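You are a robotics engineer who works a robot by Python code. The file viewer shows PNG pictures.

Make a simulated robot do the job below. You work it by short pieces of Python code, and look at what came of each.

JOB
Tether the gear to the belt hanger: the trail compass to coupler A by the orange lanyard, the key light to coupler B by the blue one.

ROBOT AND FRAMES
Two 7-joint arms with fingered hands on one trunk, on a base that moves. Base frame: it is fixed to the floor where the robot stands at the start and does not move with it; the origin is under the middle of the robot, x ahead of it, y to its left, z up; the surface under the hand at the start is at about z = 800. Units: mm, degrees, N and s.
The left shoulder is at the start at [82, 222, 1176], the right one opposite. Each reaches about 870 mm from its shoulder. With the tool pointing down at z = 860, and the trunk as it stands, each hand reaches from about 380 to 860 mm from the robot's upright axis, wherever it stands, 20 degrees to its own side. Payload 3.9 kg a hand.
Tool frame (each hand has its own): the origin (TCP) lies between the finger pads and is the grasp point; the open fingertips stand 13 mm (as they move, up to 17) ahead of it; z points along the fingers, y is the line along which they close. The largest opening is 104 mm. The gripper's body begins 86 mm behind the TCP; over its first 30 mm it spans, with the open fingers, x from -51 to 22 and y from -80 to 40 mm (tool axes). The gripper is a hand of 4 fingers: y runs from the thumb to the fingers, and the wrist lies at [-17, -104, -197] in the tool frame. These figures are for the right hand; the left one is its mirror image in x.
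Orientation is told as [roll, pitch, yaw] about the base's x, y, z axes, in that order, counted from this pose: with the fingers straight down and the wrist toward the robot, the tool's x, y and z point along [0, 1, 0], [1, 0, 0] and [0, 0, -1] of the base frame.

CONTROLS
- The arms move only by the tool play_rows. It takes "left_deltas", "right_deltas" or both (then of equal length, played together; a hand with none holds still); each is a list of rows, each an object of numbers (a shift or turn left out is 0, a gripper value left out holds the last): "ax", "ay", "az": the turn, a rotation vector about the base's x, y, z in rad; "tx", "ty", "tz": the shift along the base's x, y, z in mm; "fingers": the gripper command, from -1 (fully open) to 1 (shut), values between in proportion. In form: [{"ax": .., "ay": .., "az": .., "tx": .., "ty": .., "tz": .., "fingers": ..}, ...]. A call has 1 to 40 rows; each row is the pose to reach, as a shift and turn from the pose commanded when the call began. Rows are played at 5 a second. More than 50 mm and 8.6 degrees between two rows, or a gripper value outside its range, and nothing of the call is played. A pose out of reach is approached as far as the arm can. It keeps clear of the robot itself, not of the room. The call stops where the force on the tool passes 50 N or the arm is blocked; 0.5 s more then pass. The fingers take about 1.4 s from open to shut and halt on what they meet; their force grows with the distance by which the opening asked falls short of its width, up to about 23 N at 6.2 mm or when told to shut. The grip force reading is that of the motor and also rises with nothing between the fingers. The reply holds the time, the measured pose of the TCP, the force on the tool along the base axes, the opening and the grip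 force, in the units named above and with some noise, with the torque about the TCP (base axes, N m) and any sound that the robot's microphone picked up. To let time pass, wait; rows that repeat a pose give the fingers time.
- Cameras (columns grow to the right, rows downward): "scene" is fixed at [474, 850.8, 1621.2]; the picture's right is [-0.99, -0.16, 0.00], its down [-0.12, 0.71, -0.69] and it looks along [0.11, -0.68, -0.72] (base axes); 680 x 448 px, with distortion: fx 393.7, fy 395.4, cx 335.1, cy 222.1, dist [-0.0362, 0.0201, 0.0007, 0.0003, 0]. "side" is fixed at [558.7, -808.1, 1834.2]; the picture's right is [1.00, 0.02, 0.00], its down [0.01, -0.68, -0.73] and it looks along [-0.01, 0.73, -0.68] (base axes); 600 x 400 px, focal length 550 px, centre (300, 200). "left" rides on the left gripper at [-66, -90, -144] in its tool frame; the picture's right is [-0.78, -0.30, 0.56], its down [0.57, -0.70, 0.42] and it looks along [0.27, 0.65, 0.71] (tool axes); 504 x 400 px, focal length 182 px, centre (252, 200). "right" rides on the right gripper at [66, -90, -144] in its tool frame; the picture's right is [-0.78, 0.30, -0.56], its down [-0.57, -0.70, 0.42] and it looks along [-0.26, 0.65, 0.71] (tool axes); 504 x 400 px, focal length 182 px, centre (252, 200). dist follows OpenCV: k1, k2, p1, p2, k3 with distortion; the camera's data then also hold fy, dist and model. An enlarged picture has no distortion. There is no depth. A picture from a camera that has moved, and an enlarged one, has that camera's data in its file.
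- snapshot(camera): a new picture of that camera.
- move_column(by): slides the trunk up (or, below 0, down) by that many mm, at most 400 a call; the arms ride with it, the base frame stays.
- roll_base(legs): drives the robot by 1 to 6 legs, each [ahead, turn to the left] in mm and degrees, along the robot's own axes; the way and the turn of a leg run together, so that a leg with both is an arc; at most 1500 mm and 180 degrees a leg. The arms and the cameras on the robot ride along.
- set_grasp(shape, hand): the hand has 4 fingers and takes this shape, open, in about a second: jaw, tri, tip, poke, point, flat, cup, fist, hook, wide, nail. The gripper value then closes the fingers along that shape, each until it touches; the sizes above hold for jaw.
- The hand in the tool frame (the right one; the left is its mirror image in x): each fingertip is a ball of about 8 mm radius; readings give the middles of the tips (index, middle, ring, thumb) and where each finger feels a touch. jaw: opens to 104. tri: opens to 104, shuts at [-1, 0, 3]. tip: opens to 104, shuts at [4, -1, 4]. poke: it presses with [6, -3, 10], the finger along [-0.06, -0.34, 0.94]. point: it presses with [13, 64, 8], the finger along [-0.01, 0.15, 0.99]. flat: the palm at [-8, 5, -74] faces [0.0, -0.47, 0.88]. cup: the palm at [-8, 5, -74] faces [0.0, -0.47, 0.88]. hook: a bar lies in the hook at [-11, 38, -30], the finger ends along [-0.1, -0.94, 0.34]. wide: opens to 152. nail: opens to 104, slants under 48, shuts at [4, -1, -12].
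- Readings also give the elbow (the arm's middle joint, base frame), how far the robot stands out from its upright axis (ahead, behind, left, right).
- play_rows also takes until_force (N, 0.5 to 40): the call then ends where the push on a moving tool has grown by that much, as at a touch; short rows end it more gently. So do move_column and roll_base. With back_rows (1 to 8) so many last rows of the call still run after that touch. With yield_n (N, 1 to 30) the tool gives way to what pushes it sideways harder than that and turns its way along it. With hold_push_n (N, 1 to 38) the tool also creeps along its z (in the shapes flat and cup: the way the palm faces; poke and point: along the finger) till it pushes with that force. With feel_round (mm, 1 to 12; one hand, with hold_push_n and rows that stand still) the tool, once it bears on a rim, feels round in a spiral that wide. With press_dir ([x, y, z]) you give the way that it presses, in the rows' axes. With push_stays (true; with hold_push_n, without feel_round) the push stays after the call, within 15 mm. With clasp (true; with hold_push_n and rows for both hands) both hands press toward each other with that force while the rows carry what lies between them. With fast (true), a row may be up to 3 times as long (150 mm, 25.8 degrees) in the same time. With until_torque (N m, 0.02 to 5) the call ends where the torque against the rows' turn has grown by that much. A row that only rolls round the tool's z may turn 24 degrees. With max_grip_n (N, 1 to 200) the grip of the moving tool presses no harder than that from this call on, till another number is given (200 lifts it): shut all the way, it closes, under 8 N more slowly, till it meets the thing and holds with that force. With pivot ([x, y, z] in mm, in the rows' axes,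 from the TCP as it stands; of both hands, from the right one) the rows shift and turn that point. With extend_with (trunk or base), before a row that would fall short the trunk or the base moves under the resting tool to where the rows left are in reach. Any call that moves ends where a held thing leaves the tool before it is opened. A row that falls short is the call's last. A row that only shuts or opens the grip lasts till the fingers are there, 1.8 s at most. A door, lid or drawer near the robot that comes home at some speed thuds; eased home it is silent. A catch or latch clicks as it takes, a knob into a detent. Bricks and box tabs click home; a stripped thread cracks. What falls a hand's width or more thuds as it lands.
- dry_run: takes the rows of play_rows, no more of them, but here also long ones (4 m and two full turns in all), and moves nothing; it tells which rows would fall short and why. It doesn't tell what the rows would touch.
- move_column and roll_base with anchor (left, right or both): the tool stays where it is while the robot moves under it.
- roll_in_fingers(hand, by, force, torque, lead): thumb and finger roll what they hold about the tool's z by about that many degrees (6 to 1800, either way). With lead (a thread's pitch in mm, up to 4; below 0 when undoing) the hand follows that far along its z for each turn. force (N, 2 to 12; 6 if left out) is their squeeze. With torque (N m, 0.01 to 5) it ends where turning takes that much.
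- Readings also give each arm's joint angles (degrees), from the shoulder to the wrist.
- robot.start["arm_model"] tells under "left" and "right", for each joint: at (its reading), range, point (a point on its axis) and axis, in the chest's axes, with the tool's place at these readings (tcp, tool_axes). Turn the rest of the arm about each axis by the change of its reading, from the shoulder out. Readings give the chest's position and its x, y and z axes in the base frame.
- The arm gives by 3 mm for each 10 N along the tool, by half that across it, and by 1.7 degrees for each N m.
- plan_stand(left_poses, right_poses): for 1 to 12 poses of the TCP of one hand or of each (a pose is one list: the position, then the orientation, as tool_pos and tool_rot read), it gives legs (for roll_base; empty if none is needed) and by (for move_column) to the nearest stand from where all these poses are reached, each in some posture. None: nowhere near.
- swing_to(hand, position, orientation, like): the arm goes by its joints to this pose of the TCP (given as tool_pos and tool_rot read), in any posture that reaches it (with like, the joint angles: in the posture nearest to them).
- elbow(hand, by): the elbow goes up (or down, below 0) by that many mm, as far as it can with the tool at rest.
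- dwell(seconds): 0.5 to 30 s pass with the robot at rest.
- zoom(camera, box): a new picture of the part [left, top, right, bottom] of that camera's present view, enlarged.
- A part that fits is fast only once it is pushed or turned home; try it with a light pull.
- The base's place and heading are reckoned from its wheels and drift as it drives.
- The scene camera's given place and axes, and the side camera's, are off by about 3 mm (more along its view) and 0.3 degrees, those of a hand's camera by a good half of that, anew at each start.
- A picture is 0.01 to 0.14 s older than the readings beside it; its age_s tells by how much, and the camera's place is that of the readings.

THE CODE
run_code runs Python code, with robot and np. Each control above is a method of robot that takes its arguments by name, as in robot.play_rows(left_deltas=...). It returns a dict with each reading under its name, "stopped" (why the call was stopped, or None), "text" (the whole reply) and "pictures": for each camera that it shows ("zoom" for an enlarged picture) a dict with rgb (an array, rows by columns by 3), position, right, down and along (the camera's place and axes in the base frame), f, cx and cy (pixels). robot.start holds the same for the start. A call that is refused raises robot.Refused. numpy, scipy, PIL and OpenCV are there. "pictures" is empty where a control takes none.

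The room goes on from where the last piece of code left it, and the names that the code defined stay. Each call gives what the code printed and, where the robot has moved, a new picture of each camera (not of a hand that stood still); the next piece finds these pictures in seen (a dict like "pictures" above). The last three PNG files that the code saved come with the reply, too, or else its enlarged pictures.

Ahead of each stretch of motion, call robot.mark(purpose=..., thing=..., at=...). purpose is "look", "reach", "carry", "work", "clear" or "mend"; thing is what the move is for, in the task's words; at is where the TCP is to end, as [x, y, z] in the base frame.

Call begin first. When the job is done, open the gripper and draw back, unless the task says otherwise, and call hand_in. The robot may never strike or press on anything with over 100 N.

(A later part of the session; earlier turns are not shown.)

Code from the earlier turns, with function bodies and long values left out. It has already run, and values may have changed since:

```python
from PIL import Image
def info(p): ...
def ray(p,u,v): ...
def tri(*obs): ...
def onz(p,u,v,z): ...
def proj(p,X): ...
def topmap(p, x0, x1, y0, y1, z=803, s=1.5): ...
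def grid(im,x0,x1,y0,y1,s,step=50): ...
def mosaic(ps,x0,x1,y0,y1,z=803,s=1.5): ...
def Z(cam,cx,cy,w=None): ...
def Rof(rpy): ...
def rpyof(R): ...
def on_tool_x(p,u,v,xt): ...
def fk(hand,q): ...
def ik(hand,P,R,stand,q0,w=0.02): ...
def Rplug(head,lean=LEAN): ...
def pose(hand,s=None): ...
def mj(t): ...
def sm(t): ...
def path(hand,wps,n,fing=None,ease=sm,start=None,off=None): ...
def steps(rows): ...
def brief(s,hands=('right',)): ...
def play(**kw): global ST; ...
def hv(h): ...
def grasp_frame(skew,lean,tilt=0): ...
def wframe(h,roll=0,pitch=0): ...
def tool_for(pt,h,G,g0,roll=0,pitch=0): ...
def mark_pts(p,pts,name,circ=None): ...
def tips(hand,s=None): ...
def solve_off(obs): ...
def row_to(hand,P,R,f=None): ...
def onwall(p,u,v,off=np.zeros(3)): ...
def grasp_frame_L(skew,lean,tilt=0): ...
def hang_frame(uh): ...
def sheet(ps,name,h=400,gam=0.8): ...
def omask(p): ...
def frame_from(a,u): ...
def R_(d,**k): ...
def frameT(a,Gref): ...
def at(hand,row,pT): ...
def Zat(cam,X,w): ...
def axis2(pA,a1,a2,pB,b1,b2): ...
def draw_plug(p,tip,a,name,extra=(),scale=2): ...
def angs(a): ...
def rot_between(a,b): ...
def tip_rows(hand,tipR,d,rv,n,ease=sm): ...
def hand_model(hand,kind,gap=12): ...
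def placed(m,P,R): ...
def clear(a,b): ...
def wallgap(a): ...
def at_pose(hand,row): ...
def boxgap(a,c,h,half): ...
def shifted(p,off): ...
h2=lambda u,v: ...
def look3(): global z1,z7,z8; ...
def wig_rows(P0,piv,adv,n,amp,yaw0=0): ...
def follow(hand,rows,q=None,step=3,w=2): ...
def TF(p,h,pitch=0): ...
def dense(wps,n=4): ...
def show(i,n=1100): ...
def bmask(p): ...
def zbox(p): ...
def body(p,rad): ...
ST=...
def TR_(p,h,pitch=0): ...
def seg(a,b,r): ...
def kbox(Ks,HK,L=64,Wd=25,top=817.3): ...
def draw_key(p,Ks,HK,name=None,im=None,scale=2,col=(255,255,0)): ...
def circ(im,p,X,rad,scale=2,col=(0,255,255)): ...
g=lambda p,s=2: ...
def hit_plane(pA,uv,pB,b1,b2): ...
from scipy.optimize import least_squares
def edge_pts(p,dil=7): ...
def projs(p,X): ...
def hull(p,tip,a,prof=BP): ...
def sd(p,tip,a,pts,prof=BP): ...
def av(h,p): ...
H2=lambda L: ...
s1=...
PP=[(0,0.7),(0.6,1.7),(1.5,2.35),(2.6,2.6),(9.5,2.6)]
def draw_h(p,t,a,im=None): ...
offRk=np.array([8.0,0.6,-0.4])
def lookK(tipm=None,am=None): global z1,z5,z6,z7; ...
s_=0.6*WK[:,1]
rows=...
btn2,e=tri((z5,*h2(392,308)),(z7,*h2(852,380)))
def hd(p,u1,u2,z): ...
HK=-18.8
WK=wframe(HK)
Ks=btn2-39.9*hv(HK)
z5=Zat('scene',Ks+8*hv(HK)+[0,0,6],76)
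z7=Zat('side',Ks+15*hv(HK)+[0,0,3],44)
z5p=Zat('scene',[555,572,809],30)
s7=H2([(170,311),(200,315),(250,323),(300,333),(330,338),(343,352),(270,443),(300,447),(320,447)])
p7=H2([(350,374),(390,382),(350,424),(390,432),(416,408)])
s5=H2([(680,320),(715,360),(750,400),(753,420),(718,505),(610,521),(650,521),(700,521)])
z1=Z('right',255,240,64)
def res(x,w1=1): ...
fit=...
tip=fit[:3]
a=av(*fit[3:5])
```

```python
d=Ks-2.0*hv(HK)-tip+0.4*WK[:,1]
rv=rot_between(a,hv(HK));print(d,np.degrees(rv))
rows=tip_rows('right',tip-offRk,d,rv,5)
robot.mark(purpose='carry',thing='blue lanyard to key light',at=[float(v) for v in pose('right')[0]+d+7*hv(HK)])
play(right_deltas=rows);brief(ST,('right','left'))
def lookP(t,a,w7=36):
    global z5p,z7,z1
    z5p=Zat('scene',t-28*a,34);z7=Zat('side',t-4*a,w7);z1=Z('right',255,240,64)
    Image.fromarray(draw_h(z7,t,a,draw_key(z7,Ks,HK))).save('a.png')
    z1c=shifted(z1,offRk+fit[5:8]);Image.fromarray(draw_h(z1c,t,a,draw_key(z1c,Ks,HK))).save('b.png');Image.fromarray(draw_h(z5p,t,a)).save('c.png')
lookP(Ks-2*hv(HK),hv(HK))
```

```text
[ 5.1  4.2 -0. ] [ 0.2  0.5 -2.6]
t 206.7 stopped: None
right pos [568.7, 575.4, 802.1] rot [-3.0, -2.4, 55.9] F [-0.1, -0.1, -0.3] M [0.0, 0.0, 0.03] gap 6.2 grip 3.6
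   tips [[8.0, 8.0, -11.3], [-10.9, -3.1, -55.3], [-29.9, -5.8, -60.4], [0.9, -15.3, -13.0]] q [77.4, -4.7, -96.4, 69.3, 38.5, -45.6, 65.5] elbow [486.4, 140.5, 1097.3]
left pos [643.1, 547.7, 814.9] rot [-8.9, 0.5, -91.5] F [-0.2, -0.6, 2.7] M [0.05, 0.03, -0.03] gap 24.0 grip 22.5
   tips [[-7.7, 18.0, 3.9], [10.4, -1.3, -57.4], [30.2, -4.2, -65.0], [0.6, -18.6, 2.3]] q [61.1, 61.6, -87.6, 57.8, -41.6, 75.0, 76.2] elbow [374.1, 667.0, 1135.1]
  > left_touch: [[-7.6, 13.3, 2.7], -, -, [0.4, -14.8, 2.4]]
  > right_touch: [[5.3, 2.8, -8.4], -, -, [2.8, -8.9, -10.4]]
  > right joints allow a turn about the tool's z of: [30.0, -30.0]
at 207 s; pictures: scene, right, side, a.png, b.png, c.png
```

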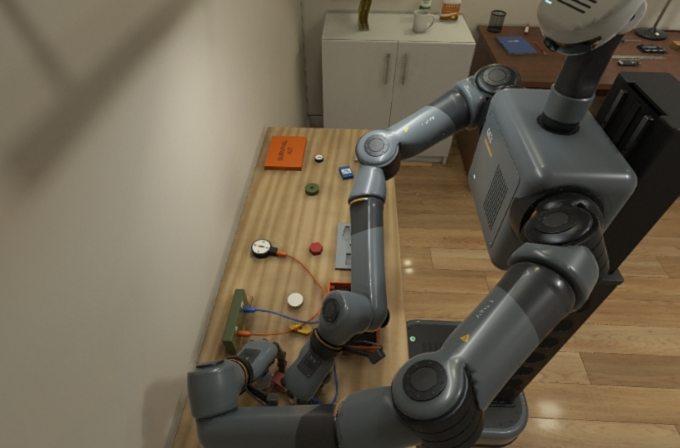

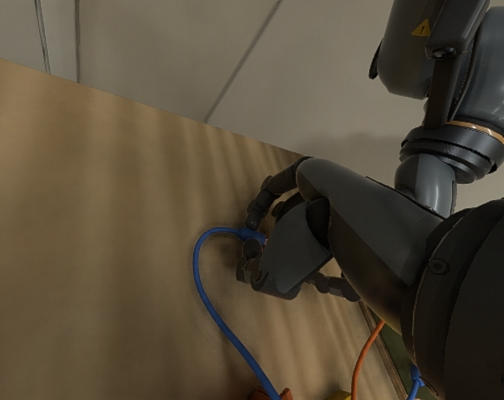

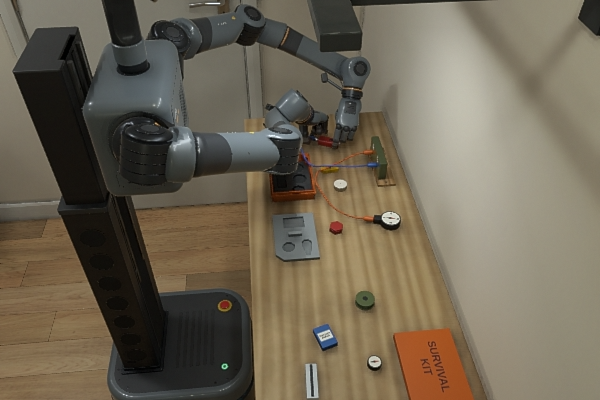

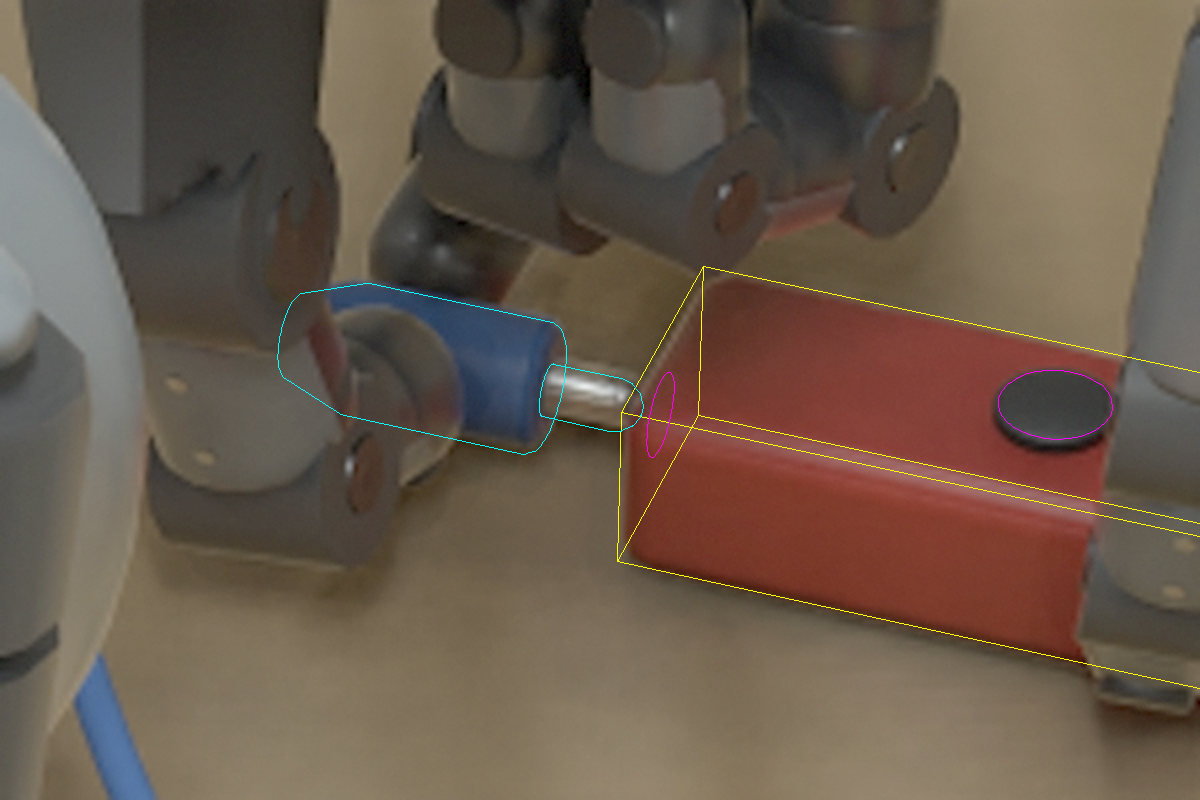

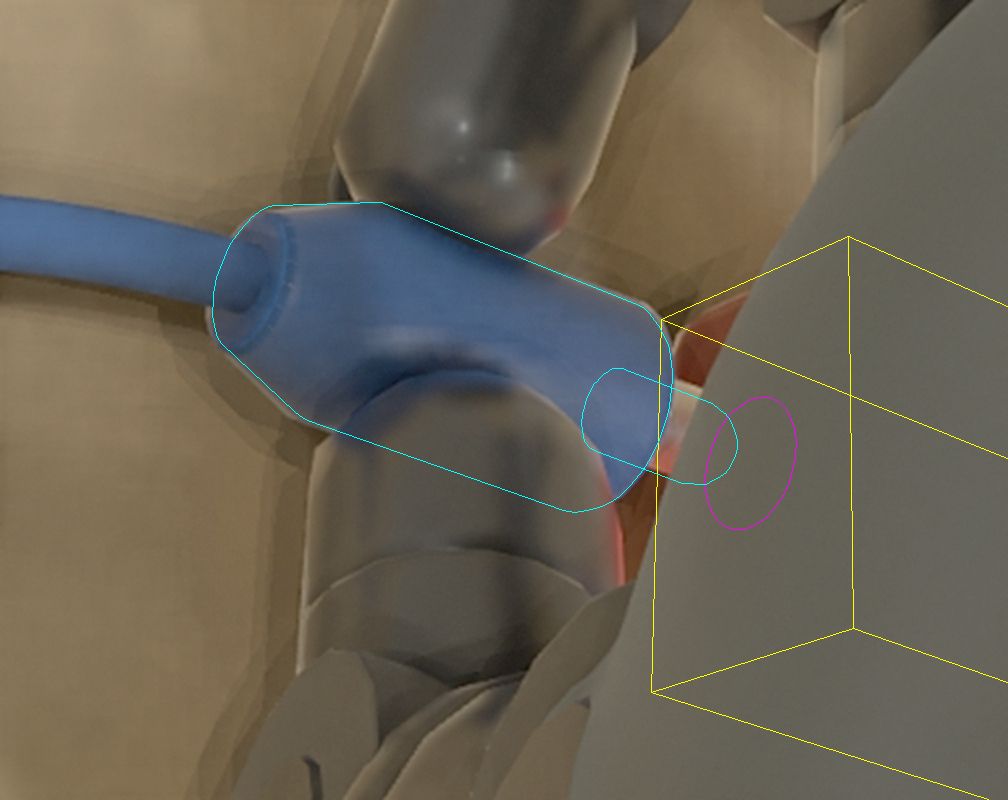

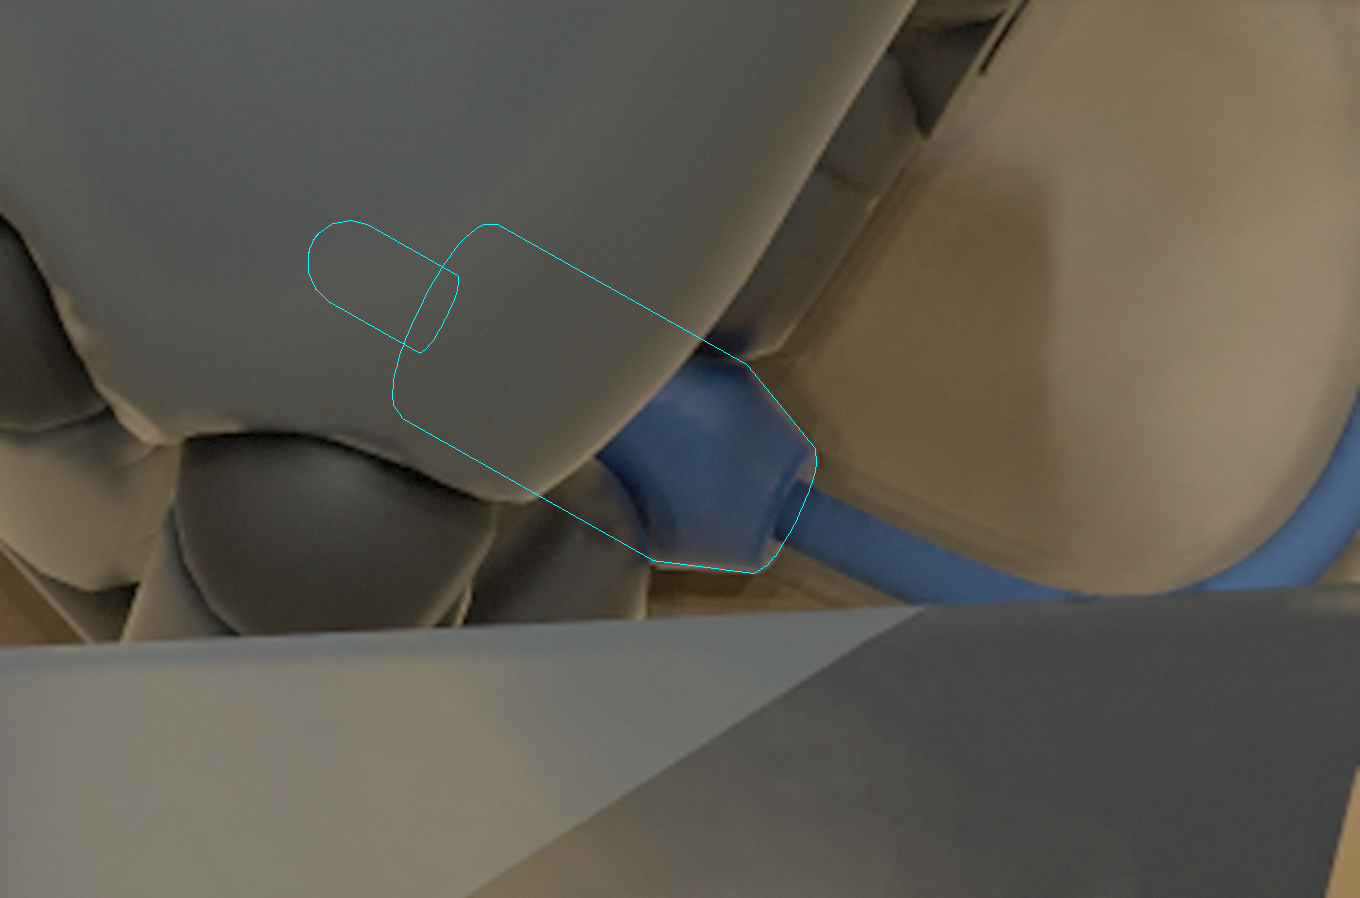

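```python
robot.mark(purpose='work',thing='blue lanyard into key light',at=[float(v) for v in pose('right')[0]+12*hv(HK)])
rows=[R_(hv(HK)*s) for s in np.arange(1.25,17.6,1.25)]
P0=pose('right')[0]
play(right_deltas=rows,until_force=5);brief(ST,('right','left'))
adv=(pose('right')[0]-P0)@hv(HK);print('adv',adv,WK.T@np.array(ST['right_wrist_force']),WK.T@np.array(ST['left_wrist_force']))
lookP(Ks+(adv-2-1.5)*hv(HK),hv(HK))
```

```text
t 209.2 stopped: stopped in row 10 (right hand): the force on the tool changed by as much as was asked; the commanded pose now lies on the row's line, as far along as the tool got
right pos [576.0, 572.6, 802.3] rot [-3.0, -2.4, 55.9] F [-1.7, 0.2, 0.4] M [0.02, 0.01, -0.05] gap 5.9 grip 9.1
   tips [[8.0, 8.0, -11.3], [-11.7, -1.3, -55.8], [-29.8, -5.2, -64.3], [0.0, -15.2, -13.1]] q [77.3, -4.1, -96.1, 69.1, 38.8, -45.2, 64.7] elbow [490.0, 139.3, 1094.9]
left pos [643.7, 546.8, 815.3] rot [-8.9, 0.5, -91.6] F [1.9, -0.7, 0.2] M [0.01, 0.01, -0.05] gap 23.7 grip 22.3
   tips [[-7.7, 18.0, 3.9], [10.4, -1.3, -57.4], [30.2, -4.2, -65.0], [0.6, -18.6, 2.3]] q [61.2, 61.4, -87.6, 57.4, -41.6, 75.1, 76.2] elbow [374.8, 662.9, 1135.0]
  > left_touch: [[-7.3, 14.2, 2.4], -, -, [-1.1, -14.2, 1.7]]
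  > right_touch: [[4.8, 3.4, -8.6], -, -, [2.5, -9.3, -10.8]]
  > right joints allow a turn about the tool's z of: [30.0, -30.0]
  > stopped in row 10 (right hand): the force on the tool changed by as much as was asked; the commanded pose now lies on the row's line, as far along as the tool got
adv 7.812883545489957 [-1.7 -0.4  0.4] [ 2.  -0.1  0.2]
at 209 s; pictures: scene, right, side, a.png, b.png, c.png
```

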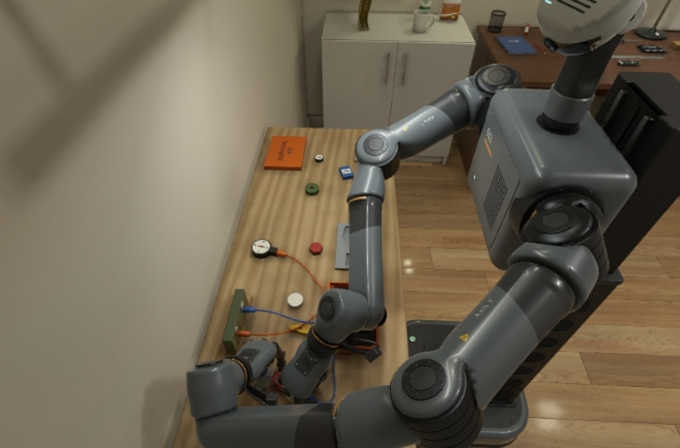

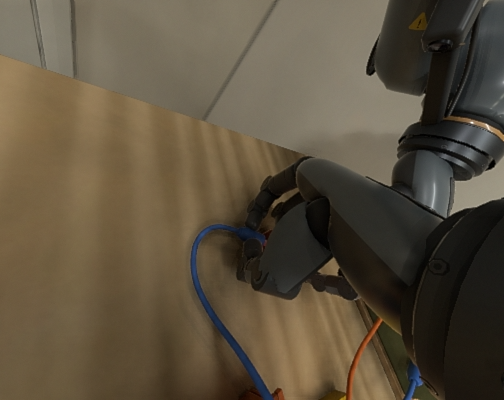

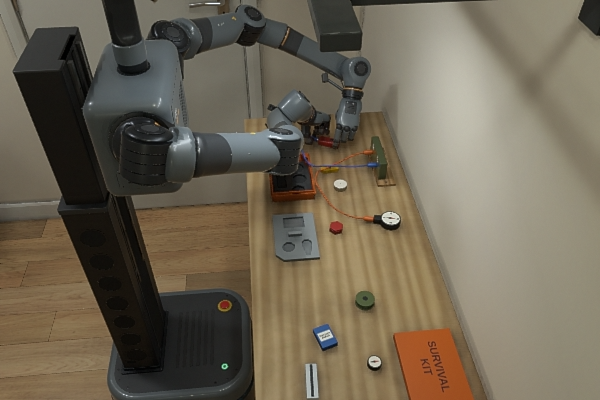

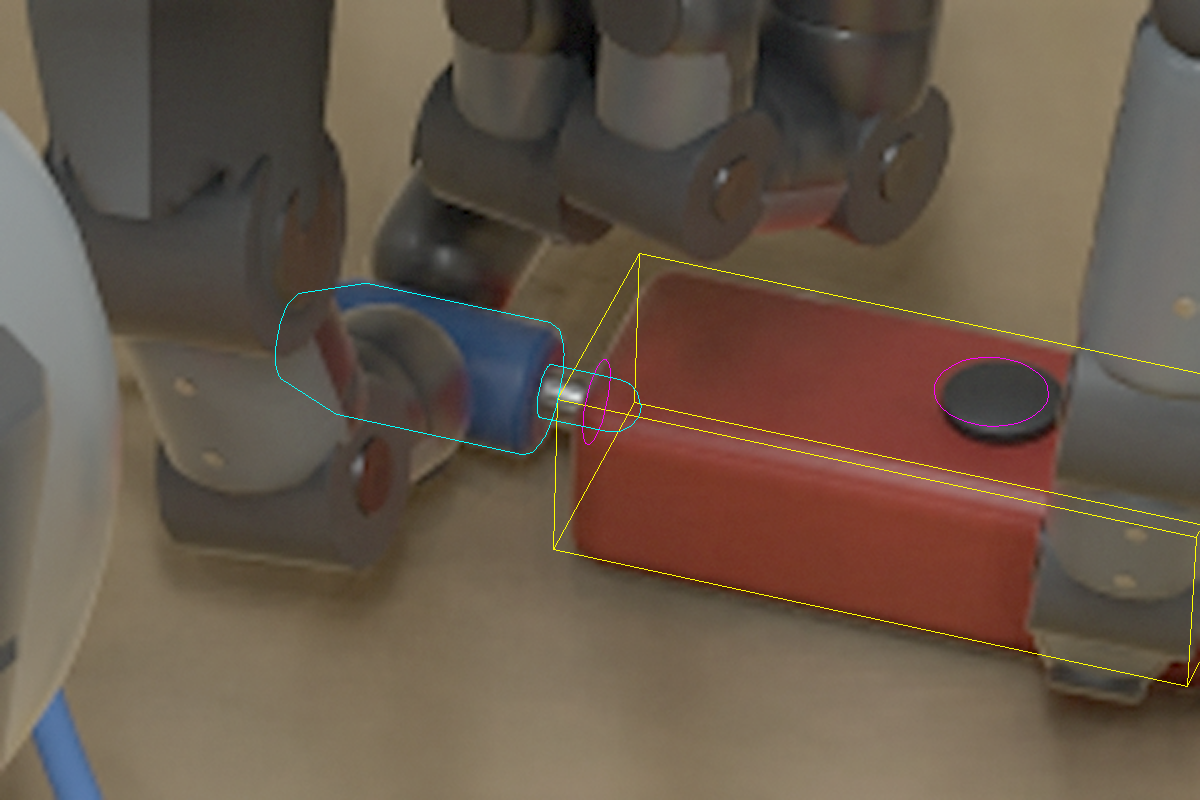

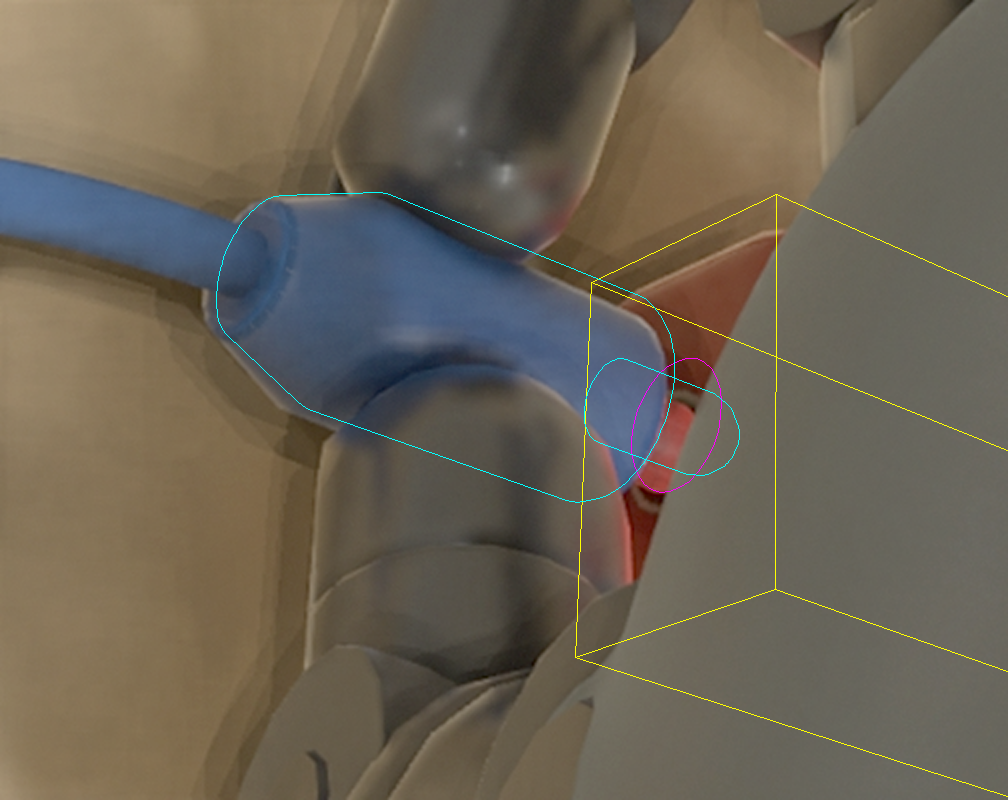

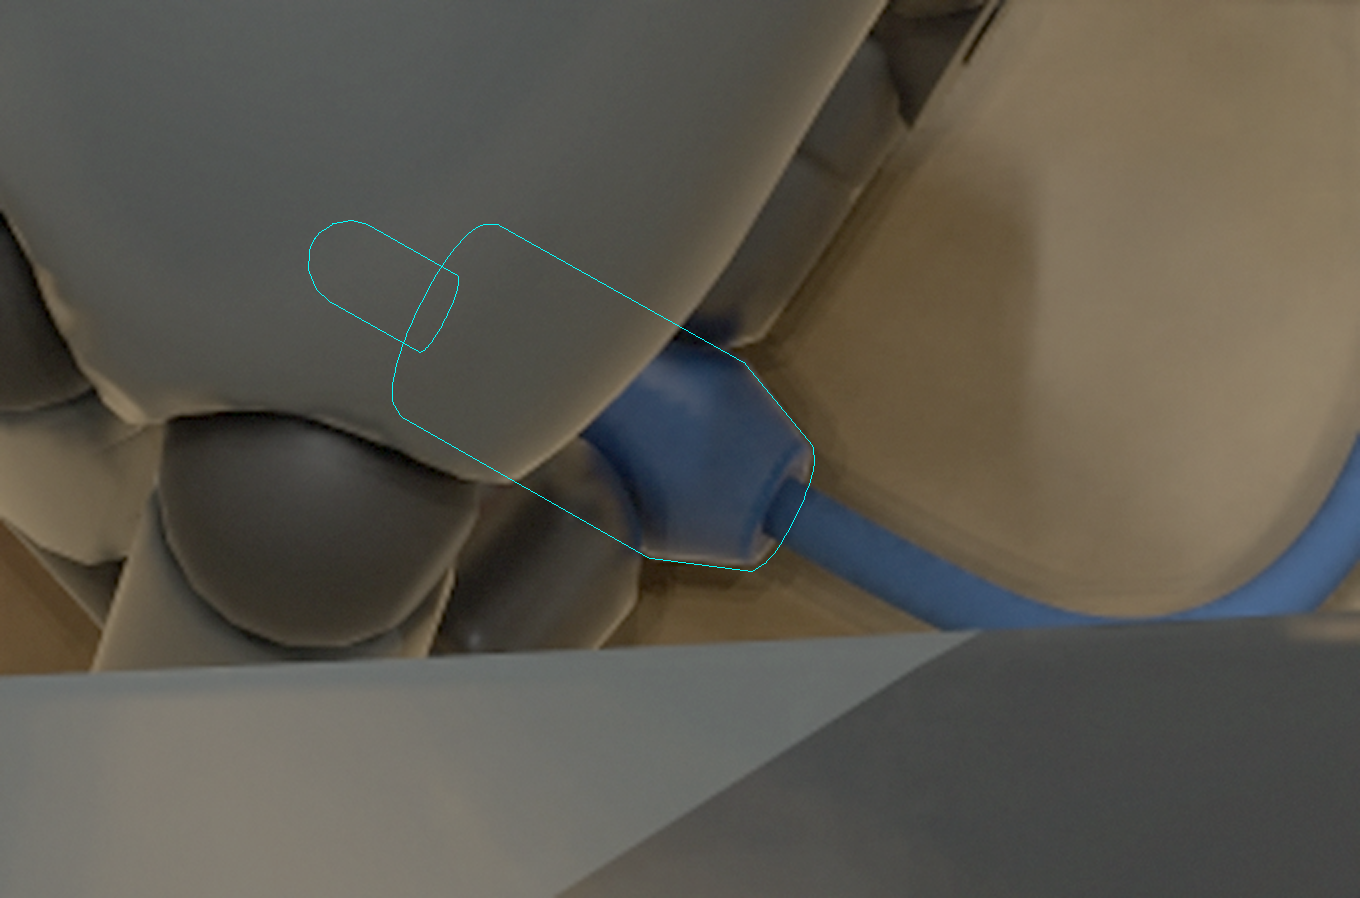

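```python
n=9
u=[0.03,0.12,0.25,0.4,0.55,0.7,0.85,1.0,1.0]
rr=[R_(9*s*hv(HK),fingers=1) for s in u]
lr=[R_(-7*s*hv(HK)+[0,0,-1.0*min(1,3*s)]) for s in u]
P0=pose('right')[0];L0=pose('left')[0]
play(right_deltas=rr,left_deltas=lr,until_force=11,max_grip_n=18);brief(ST,('right','left'))
adv2=(pose('right')[0]-P0)@hv(HK);print('adv',adv2,(pose('left')[0]-L0)@hv(HK),WK.T@np.array(ST['right_wrist_force']),WK.T@np.array(ST['left_wrist_force']))
lookP(Ks+9.5*hv(HK),hv(HK))
```

```text
t 211.1 stopped: None
right pos [578.5, 571.2, 801.9] rot [-2.7, -2.5, 55.8] F [-9.3, 1.9, -1.6] M [0.0, -0.05, -0.05] gap 4.4 grip 18.2
   tips [[8.9, 6.9, -12.1], [-11.7, -1.3, -55.8], [-29.8, -5.2, -64.3], [0.3, -14.0, -13.5]] q [77.1, -4.0, -96.0, 68.7, 39.1, -44.7, 64.2] elbow [487.7, 141.2, 1097.4]
left pos [641.1, 548.7, 815.9] rot [-8.7, 0.3, -91.6] F [9.4, -2.6, 0.4] M [0.03, 0.01, -0.05] gap 24.5 grip 18.4
   tips [[-7.7, 18.0, 3.9], [10.4, -1.3, -57.4], [30.2, -4.2, -65.0], [0.6, -18.6, 2.3]] q [60.8, 62.4, -87.3, 58.7, -41.7, 74.6, 76.0] elbow [373.9, 669.2, 1137.6]
  > left_touch: [[-6.9, 14.3, 2.6], -, -, [-1.1, -14.5, 1.9]]
  > right_touch: [[5.1, 1.2, -9.3], -, -, [2.7, -9.1, -11.1]]
  > left joints allow a turn about the tool's z of: [200.0, -60.0]
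  > right joints allow a turn about the tool's z of: [30.0, -30.0]
  > heard: snap
adv 2.8177951236119494 -3.0735928972388322 [-9.4 -1.2 -1.6] [9.7 0.6 0.4]
at 211 s; pictures: scene, right, left, side, a.png, b.png, c.png
```

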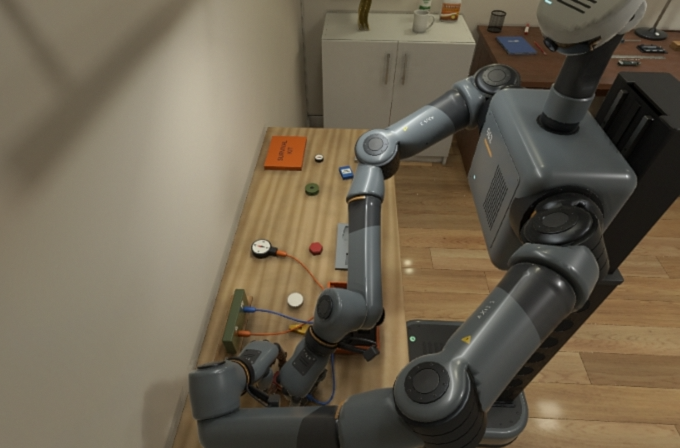

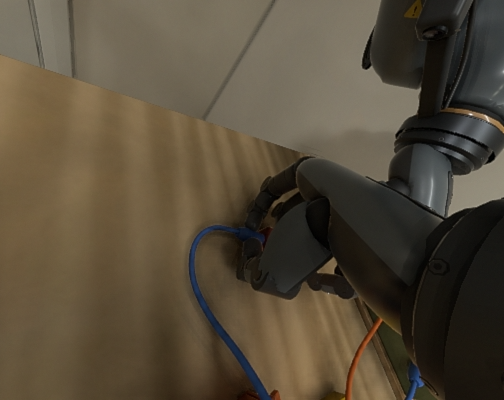

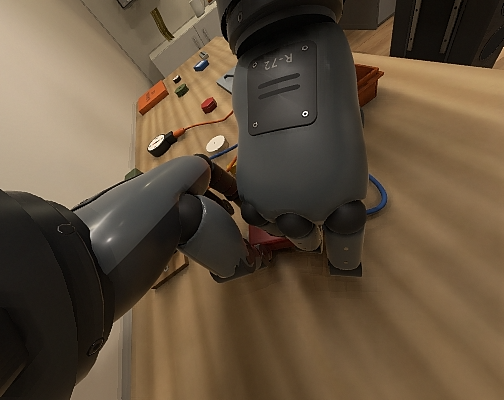

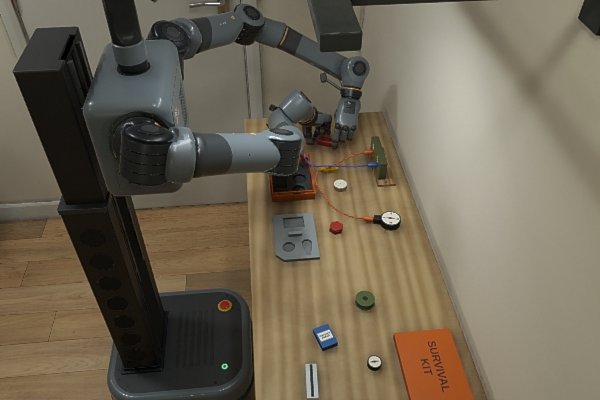

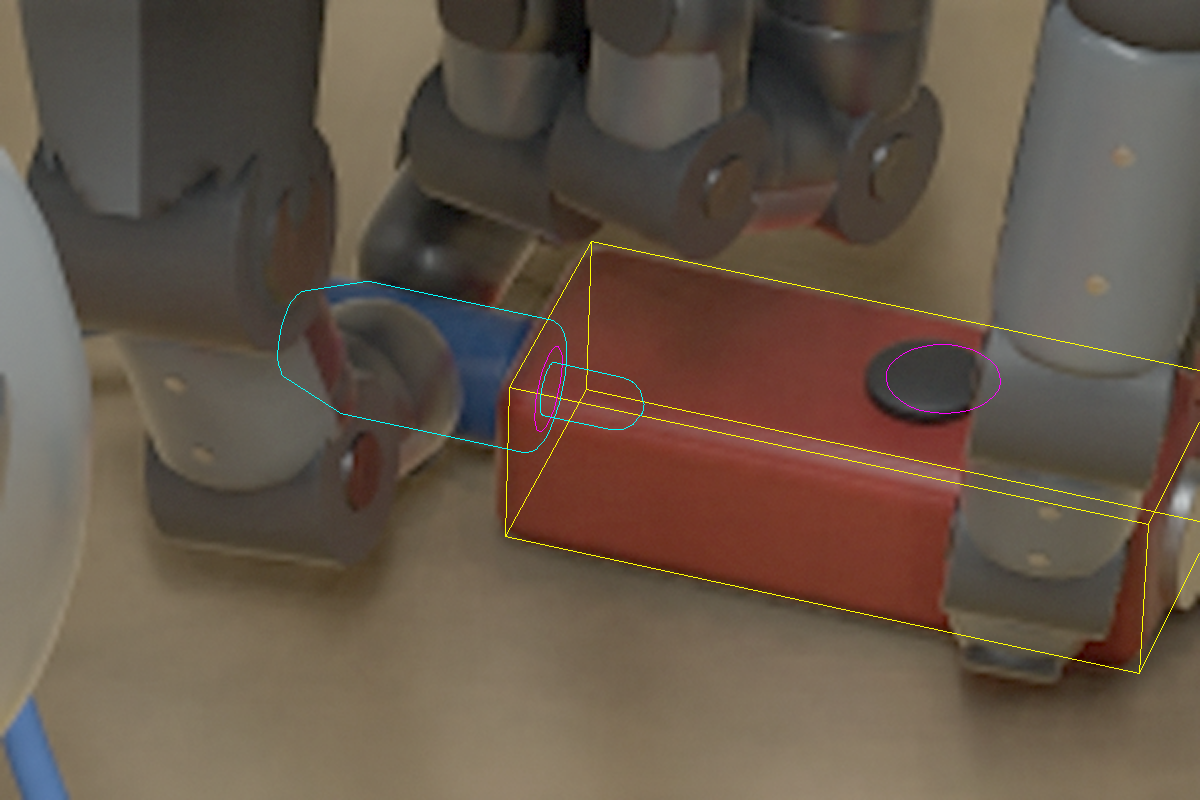

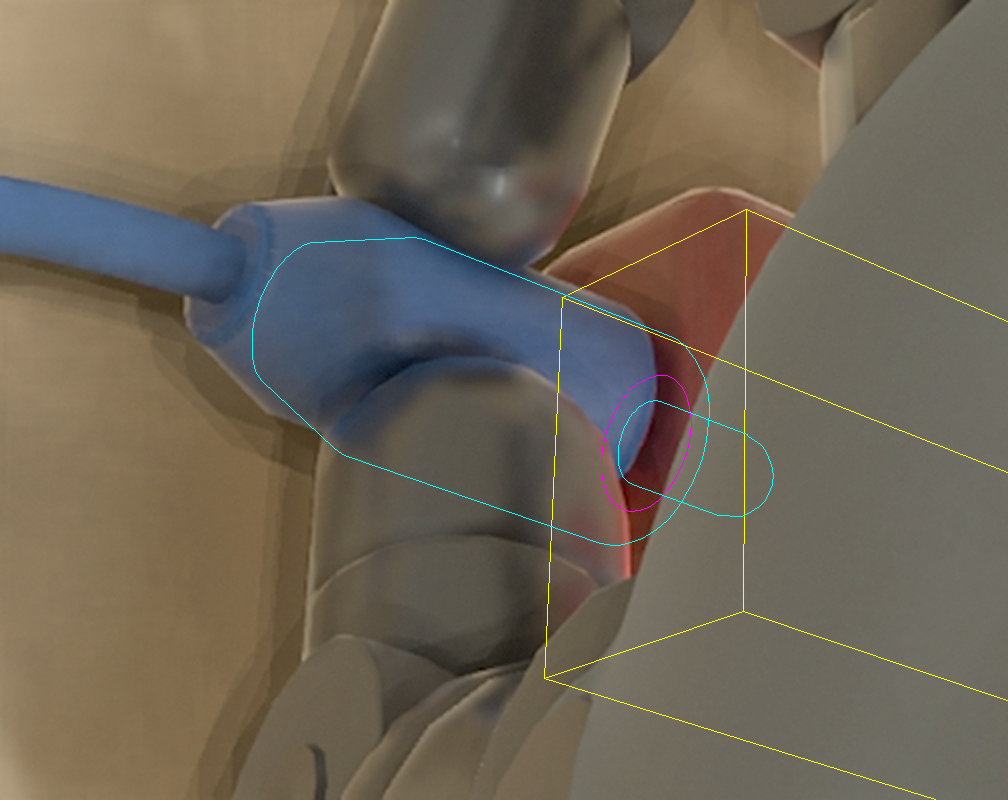

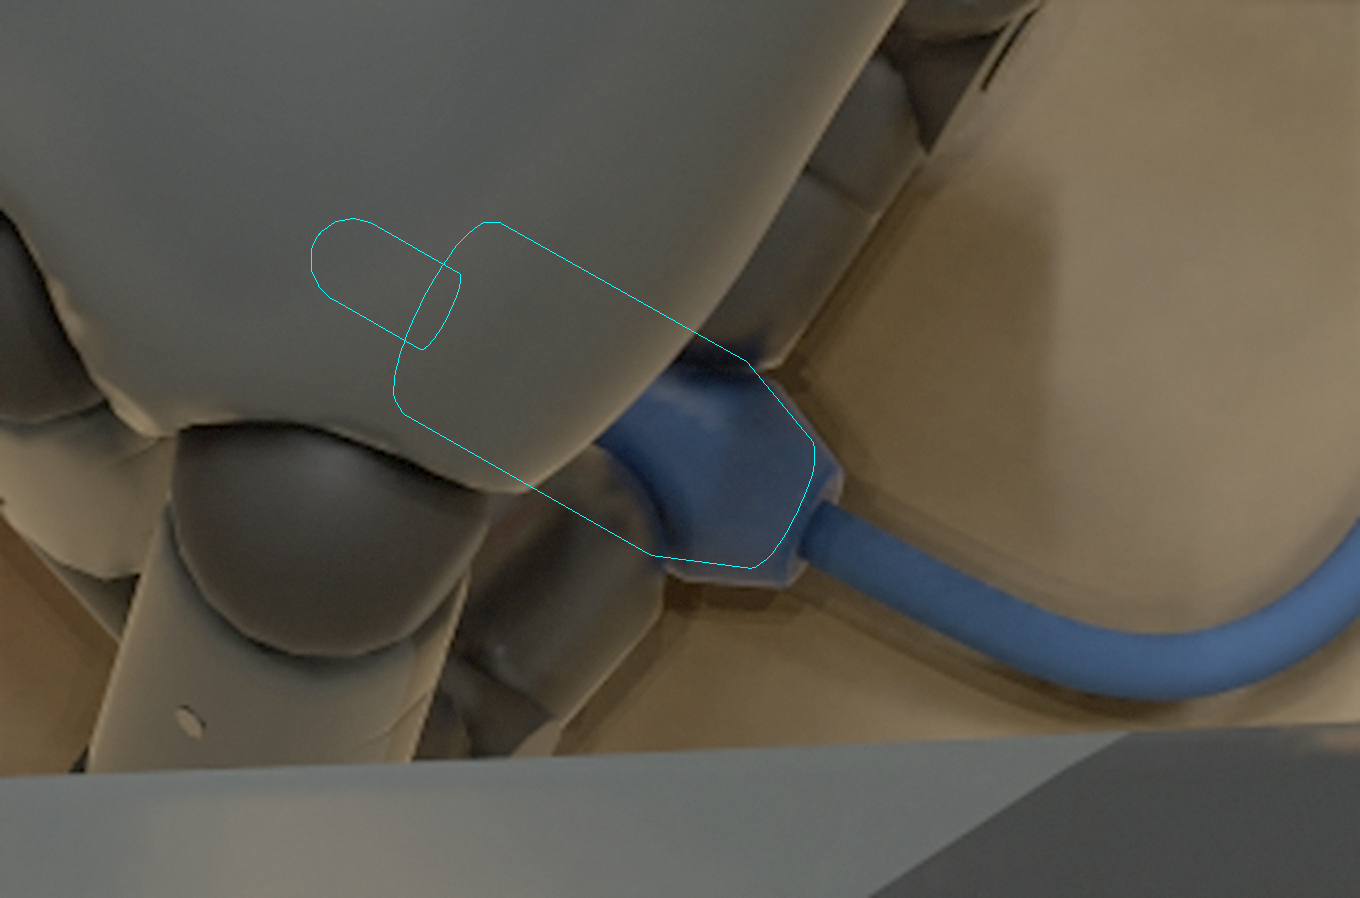

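```python
u=[0.25,0.5,0.75,0.95,1,1,1,1]
rr=[R_(-7.2*s*hv(HK)) for s in u]
lr=[R_(6.8*s*hv(HK)+[0,0,-0.5*s]) for s in u]
play(right_deltas=rr,left_deltas=lr);brief(ST,('right','left'))
print(WK.T@np.array(ST['right_wrist_force']),WK.T@np.array(ST['left_wrist_force']))
lookP(Ks+8*hv(HK),hv(HK))
```

```text
t 212.9 stopped: None
right pos [578.4, 571.3, 802.0] rot [-2.8, -2.5, 55.4] F [0.2, -3.2, -0.1] M [0.04, -0.01, -0.02] gap 4.3 grip 17.8
   tips [[8.9, 6.9, -12.1], [-11.7, -1.3, -55.8], [-29.8, -5.2, -64.3], [-0.6, -13.7, -14.0]] q [76.9, -4.0, -95.9, 68.9, 38.6, -45.2, 64.7] elbow [485.9, 138.8, 1095.9]
left pos [643.7, 548.4, 814.6] rot [-9.1, 0.5, -91.7] F [0.2, 2.0, 2.8] M [0.04, 0.01, -0.12] gap 24.9 grip 18.1
   tips [[-8.3, 17.4, 3.4], [10.4, -1.3, -57.4], [30.2, -4.2, -65.0], [-1.0, -20.4, 1.4]] q [61.1, 61.4, -87.6, 57.4, -41.8, 75.3, 76.1] elbow [374.4, 666.2, 1135.4]
  > left_touch: [[-7.2, 13.7, 2.7], -, -, [-2.6, -15.1, 2.8]]
  > right_touch: [[4.9, 2.5, -8.2], -, -, [0.6, -9.3, -11.1]]
  > left joints allow a turn about the tool's z of: [210.0, -60.0]
  > right joints allow a turn about the tool's z of: [30.0, -30.0]
[ 1.2 -3.  -0.1] [-0.5  2.   2.8]
at 213 s; pictures: scene, side, a.png, b.png, c.png
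```

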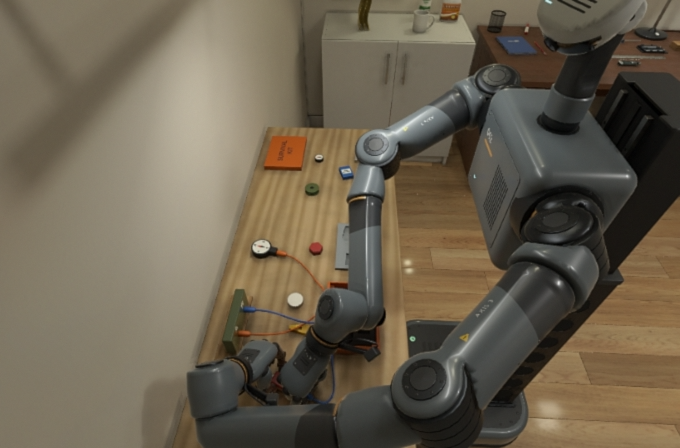

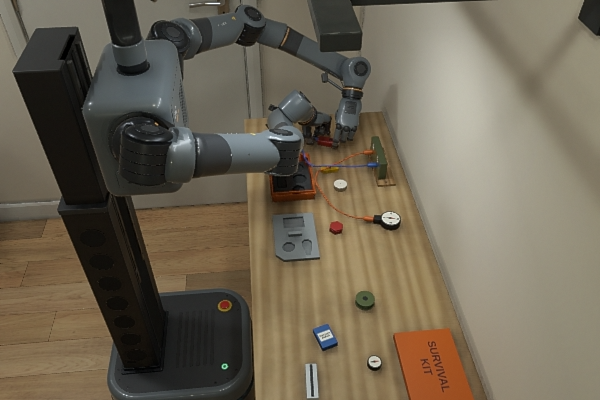

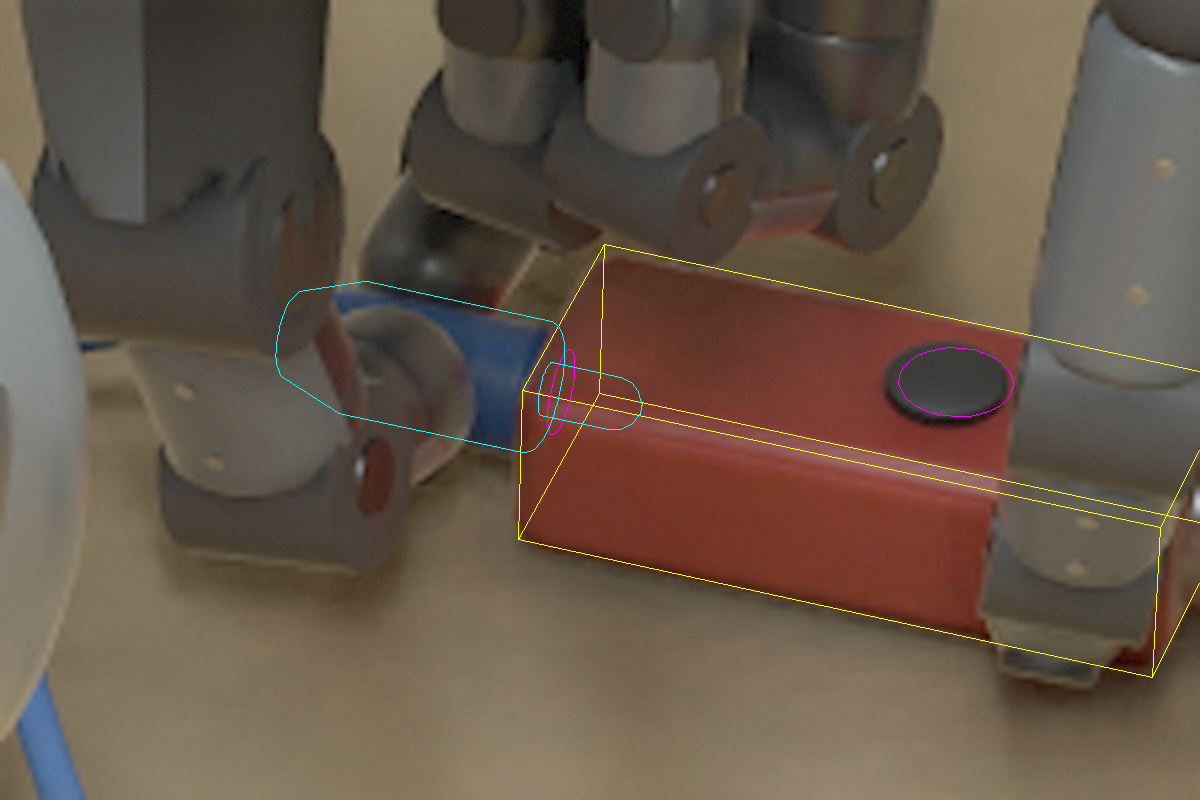

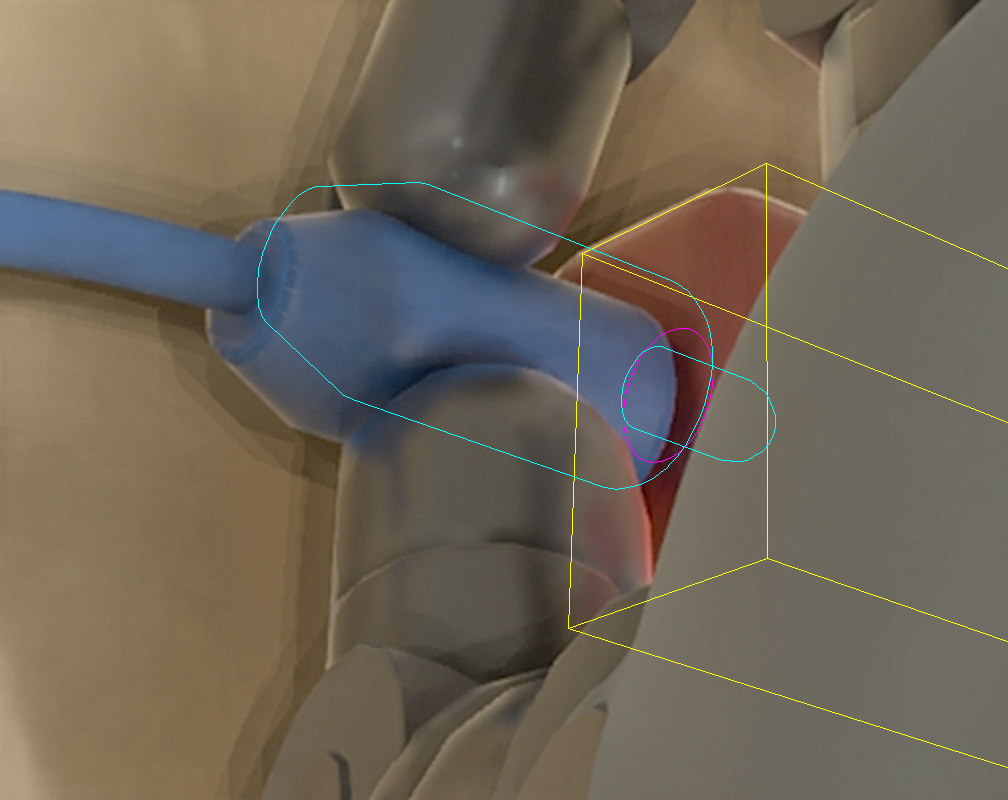

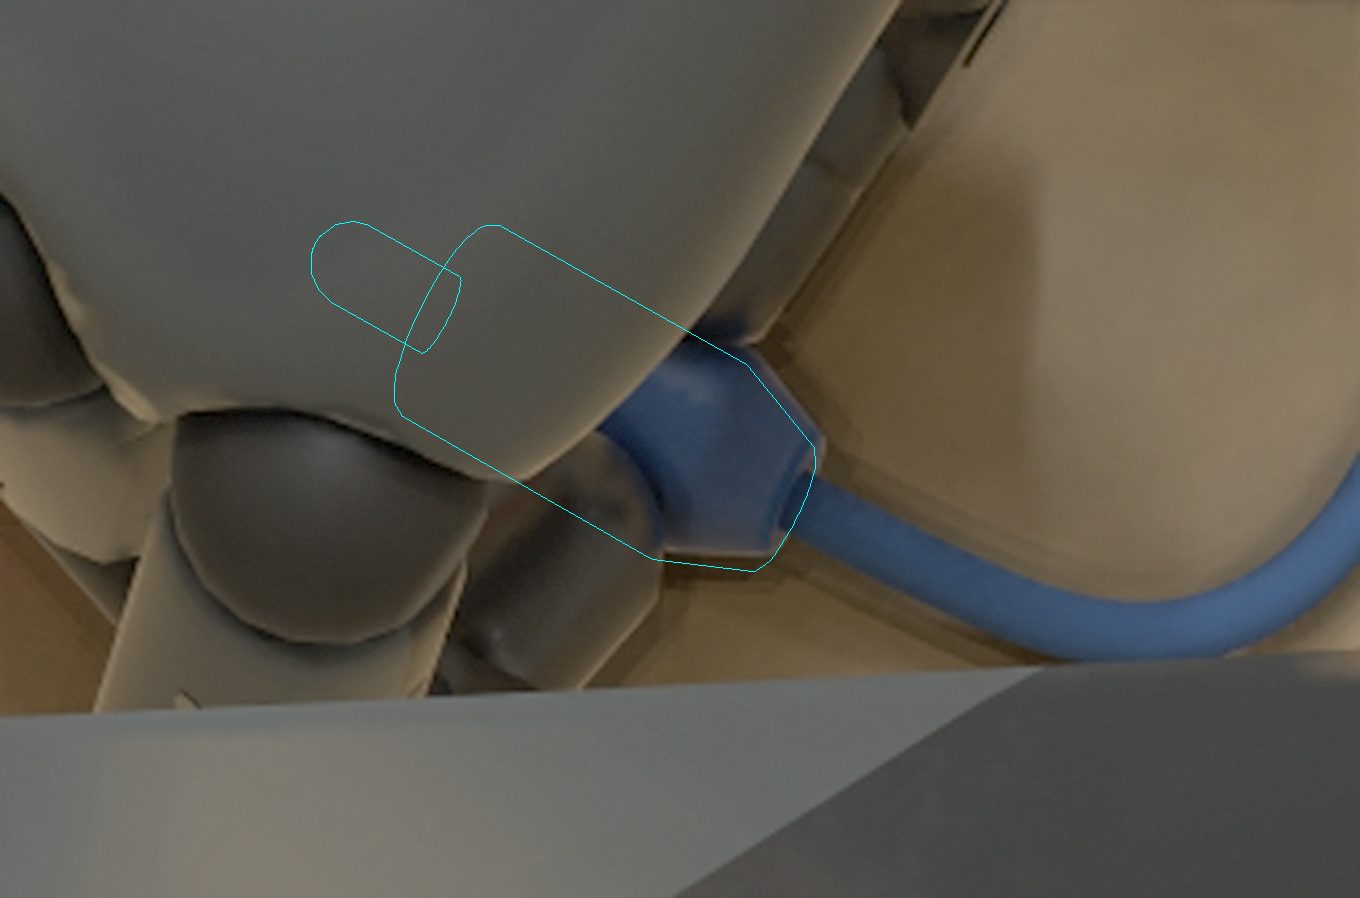

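```python
u=[0.5,1,1,1,1]
rr=[R_(s*(-2.2*hv(HK)-1.5*WK[:,1])) for s in u]
lr=[R_(s*(1.8*hv(HK)+0.8*WK[:,1])) for s in u]
play(right_deltas=rr,left_deltas=lr);brief(ST,('right','left'))
print(WK.T@np.array(ST['right_wrist_force']),WK.T@np.array(ST['left_wrist_force']))
z1=Z('right',255,240,64);z7=Zat('side',Ks,36);Image.fromarray(g(z1,1)).save('a.png');Image.fromarray(g(z7,1)).save('b.png')
```

```text
t 214.1 stopped: None
right pos [576.0, 571.4, 800.9] rot [-2.9, -2.4, 55.4] F [3.6, -3.6, -1.1] M [0.03, 0.06, 0.0] gap 4.3 grip 18.0
   tips [[8.9, 6.9, -12.1], [-11.7, -1.3, -55.8], [-29.8, -5.2, -64.3], [-0.6, -13.7, -14.0]] q [76.8, -3.8, -95.9, 69.3, 38.3, -45.5, 65.0] elbow [485.3, 138.6, 1095.5]
left pos [643.4, 547.8, 814.5] rot [-9.2, 0.5, -91.8] F [-3.7, 1.5, 4.5] M [0.0, 0.02, -0.15] gap 25.1 grip 17.7
   tips [[-8.3, 17.4, 3.4], [10.4, -1.3, -57.4], [30.2, -4.2, -65.0], [-2.4, -20.2, 2.8]] q [61.2, 61.1, -87.6, 56.8, -41.7, 75.6, 76.0] elbow [377.2, 665.8, 1136.6]
  > left_touch: [[-7.2, 13.4, 2.9], -, -, [-2.7, -15.0, 2.9]]
  > right_touch: [[4.1, 2.1, -8.5], -, -, [0.7, -9.5, -11.3]]
  > left joints allow a turn about the tool's z of: [260.0, -60.0]
  > right joints allow a turn about the tool's z of: [30.0, -30.0]
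[ 4.6 -2.2 -1.1] [-4.   0.2  4.5]
at 214 s; pictures: scene, side, a.png, b.png
```

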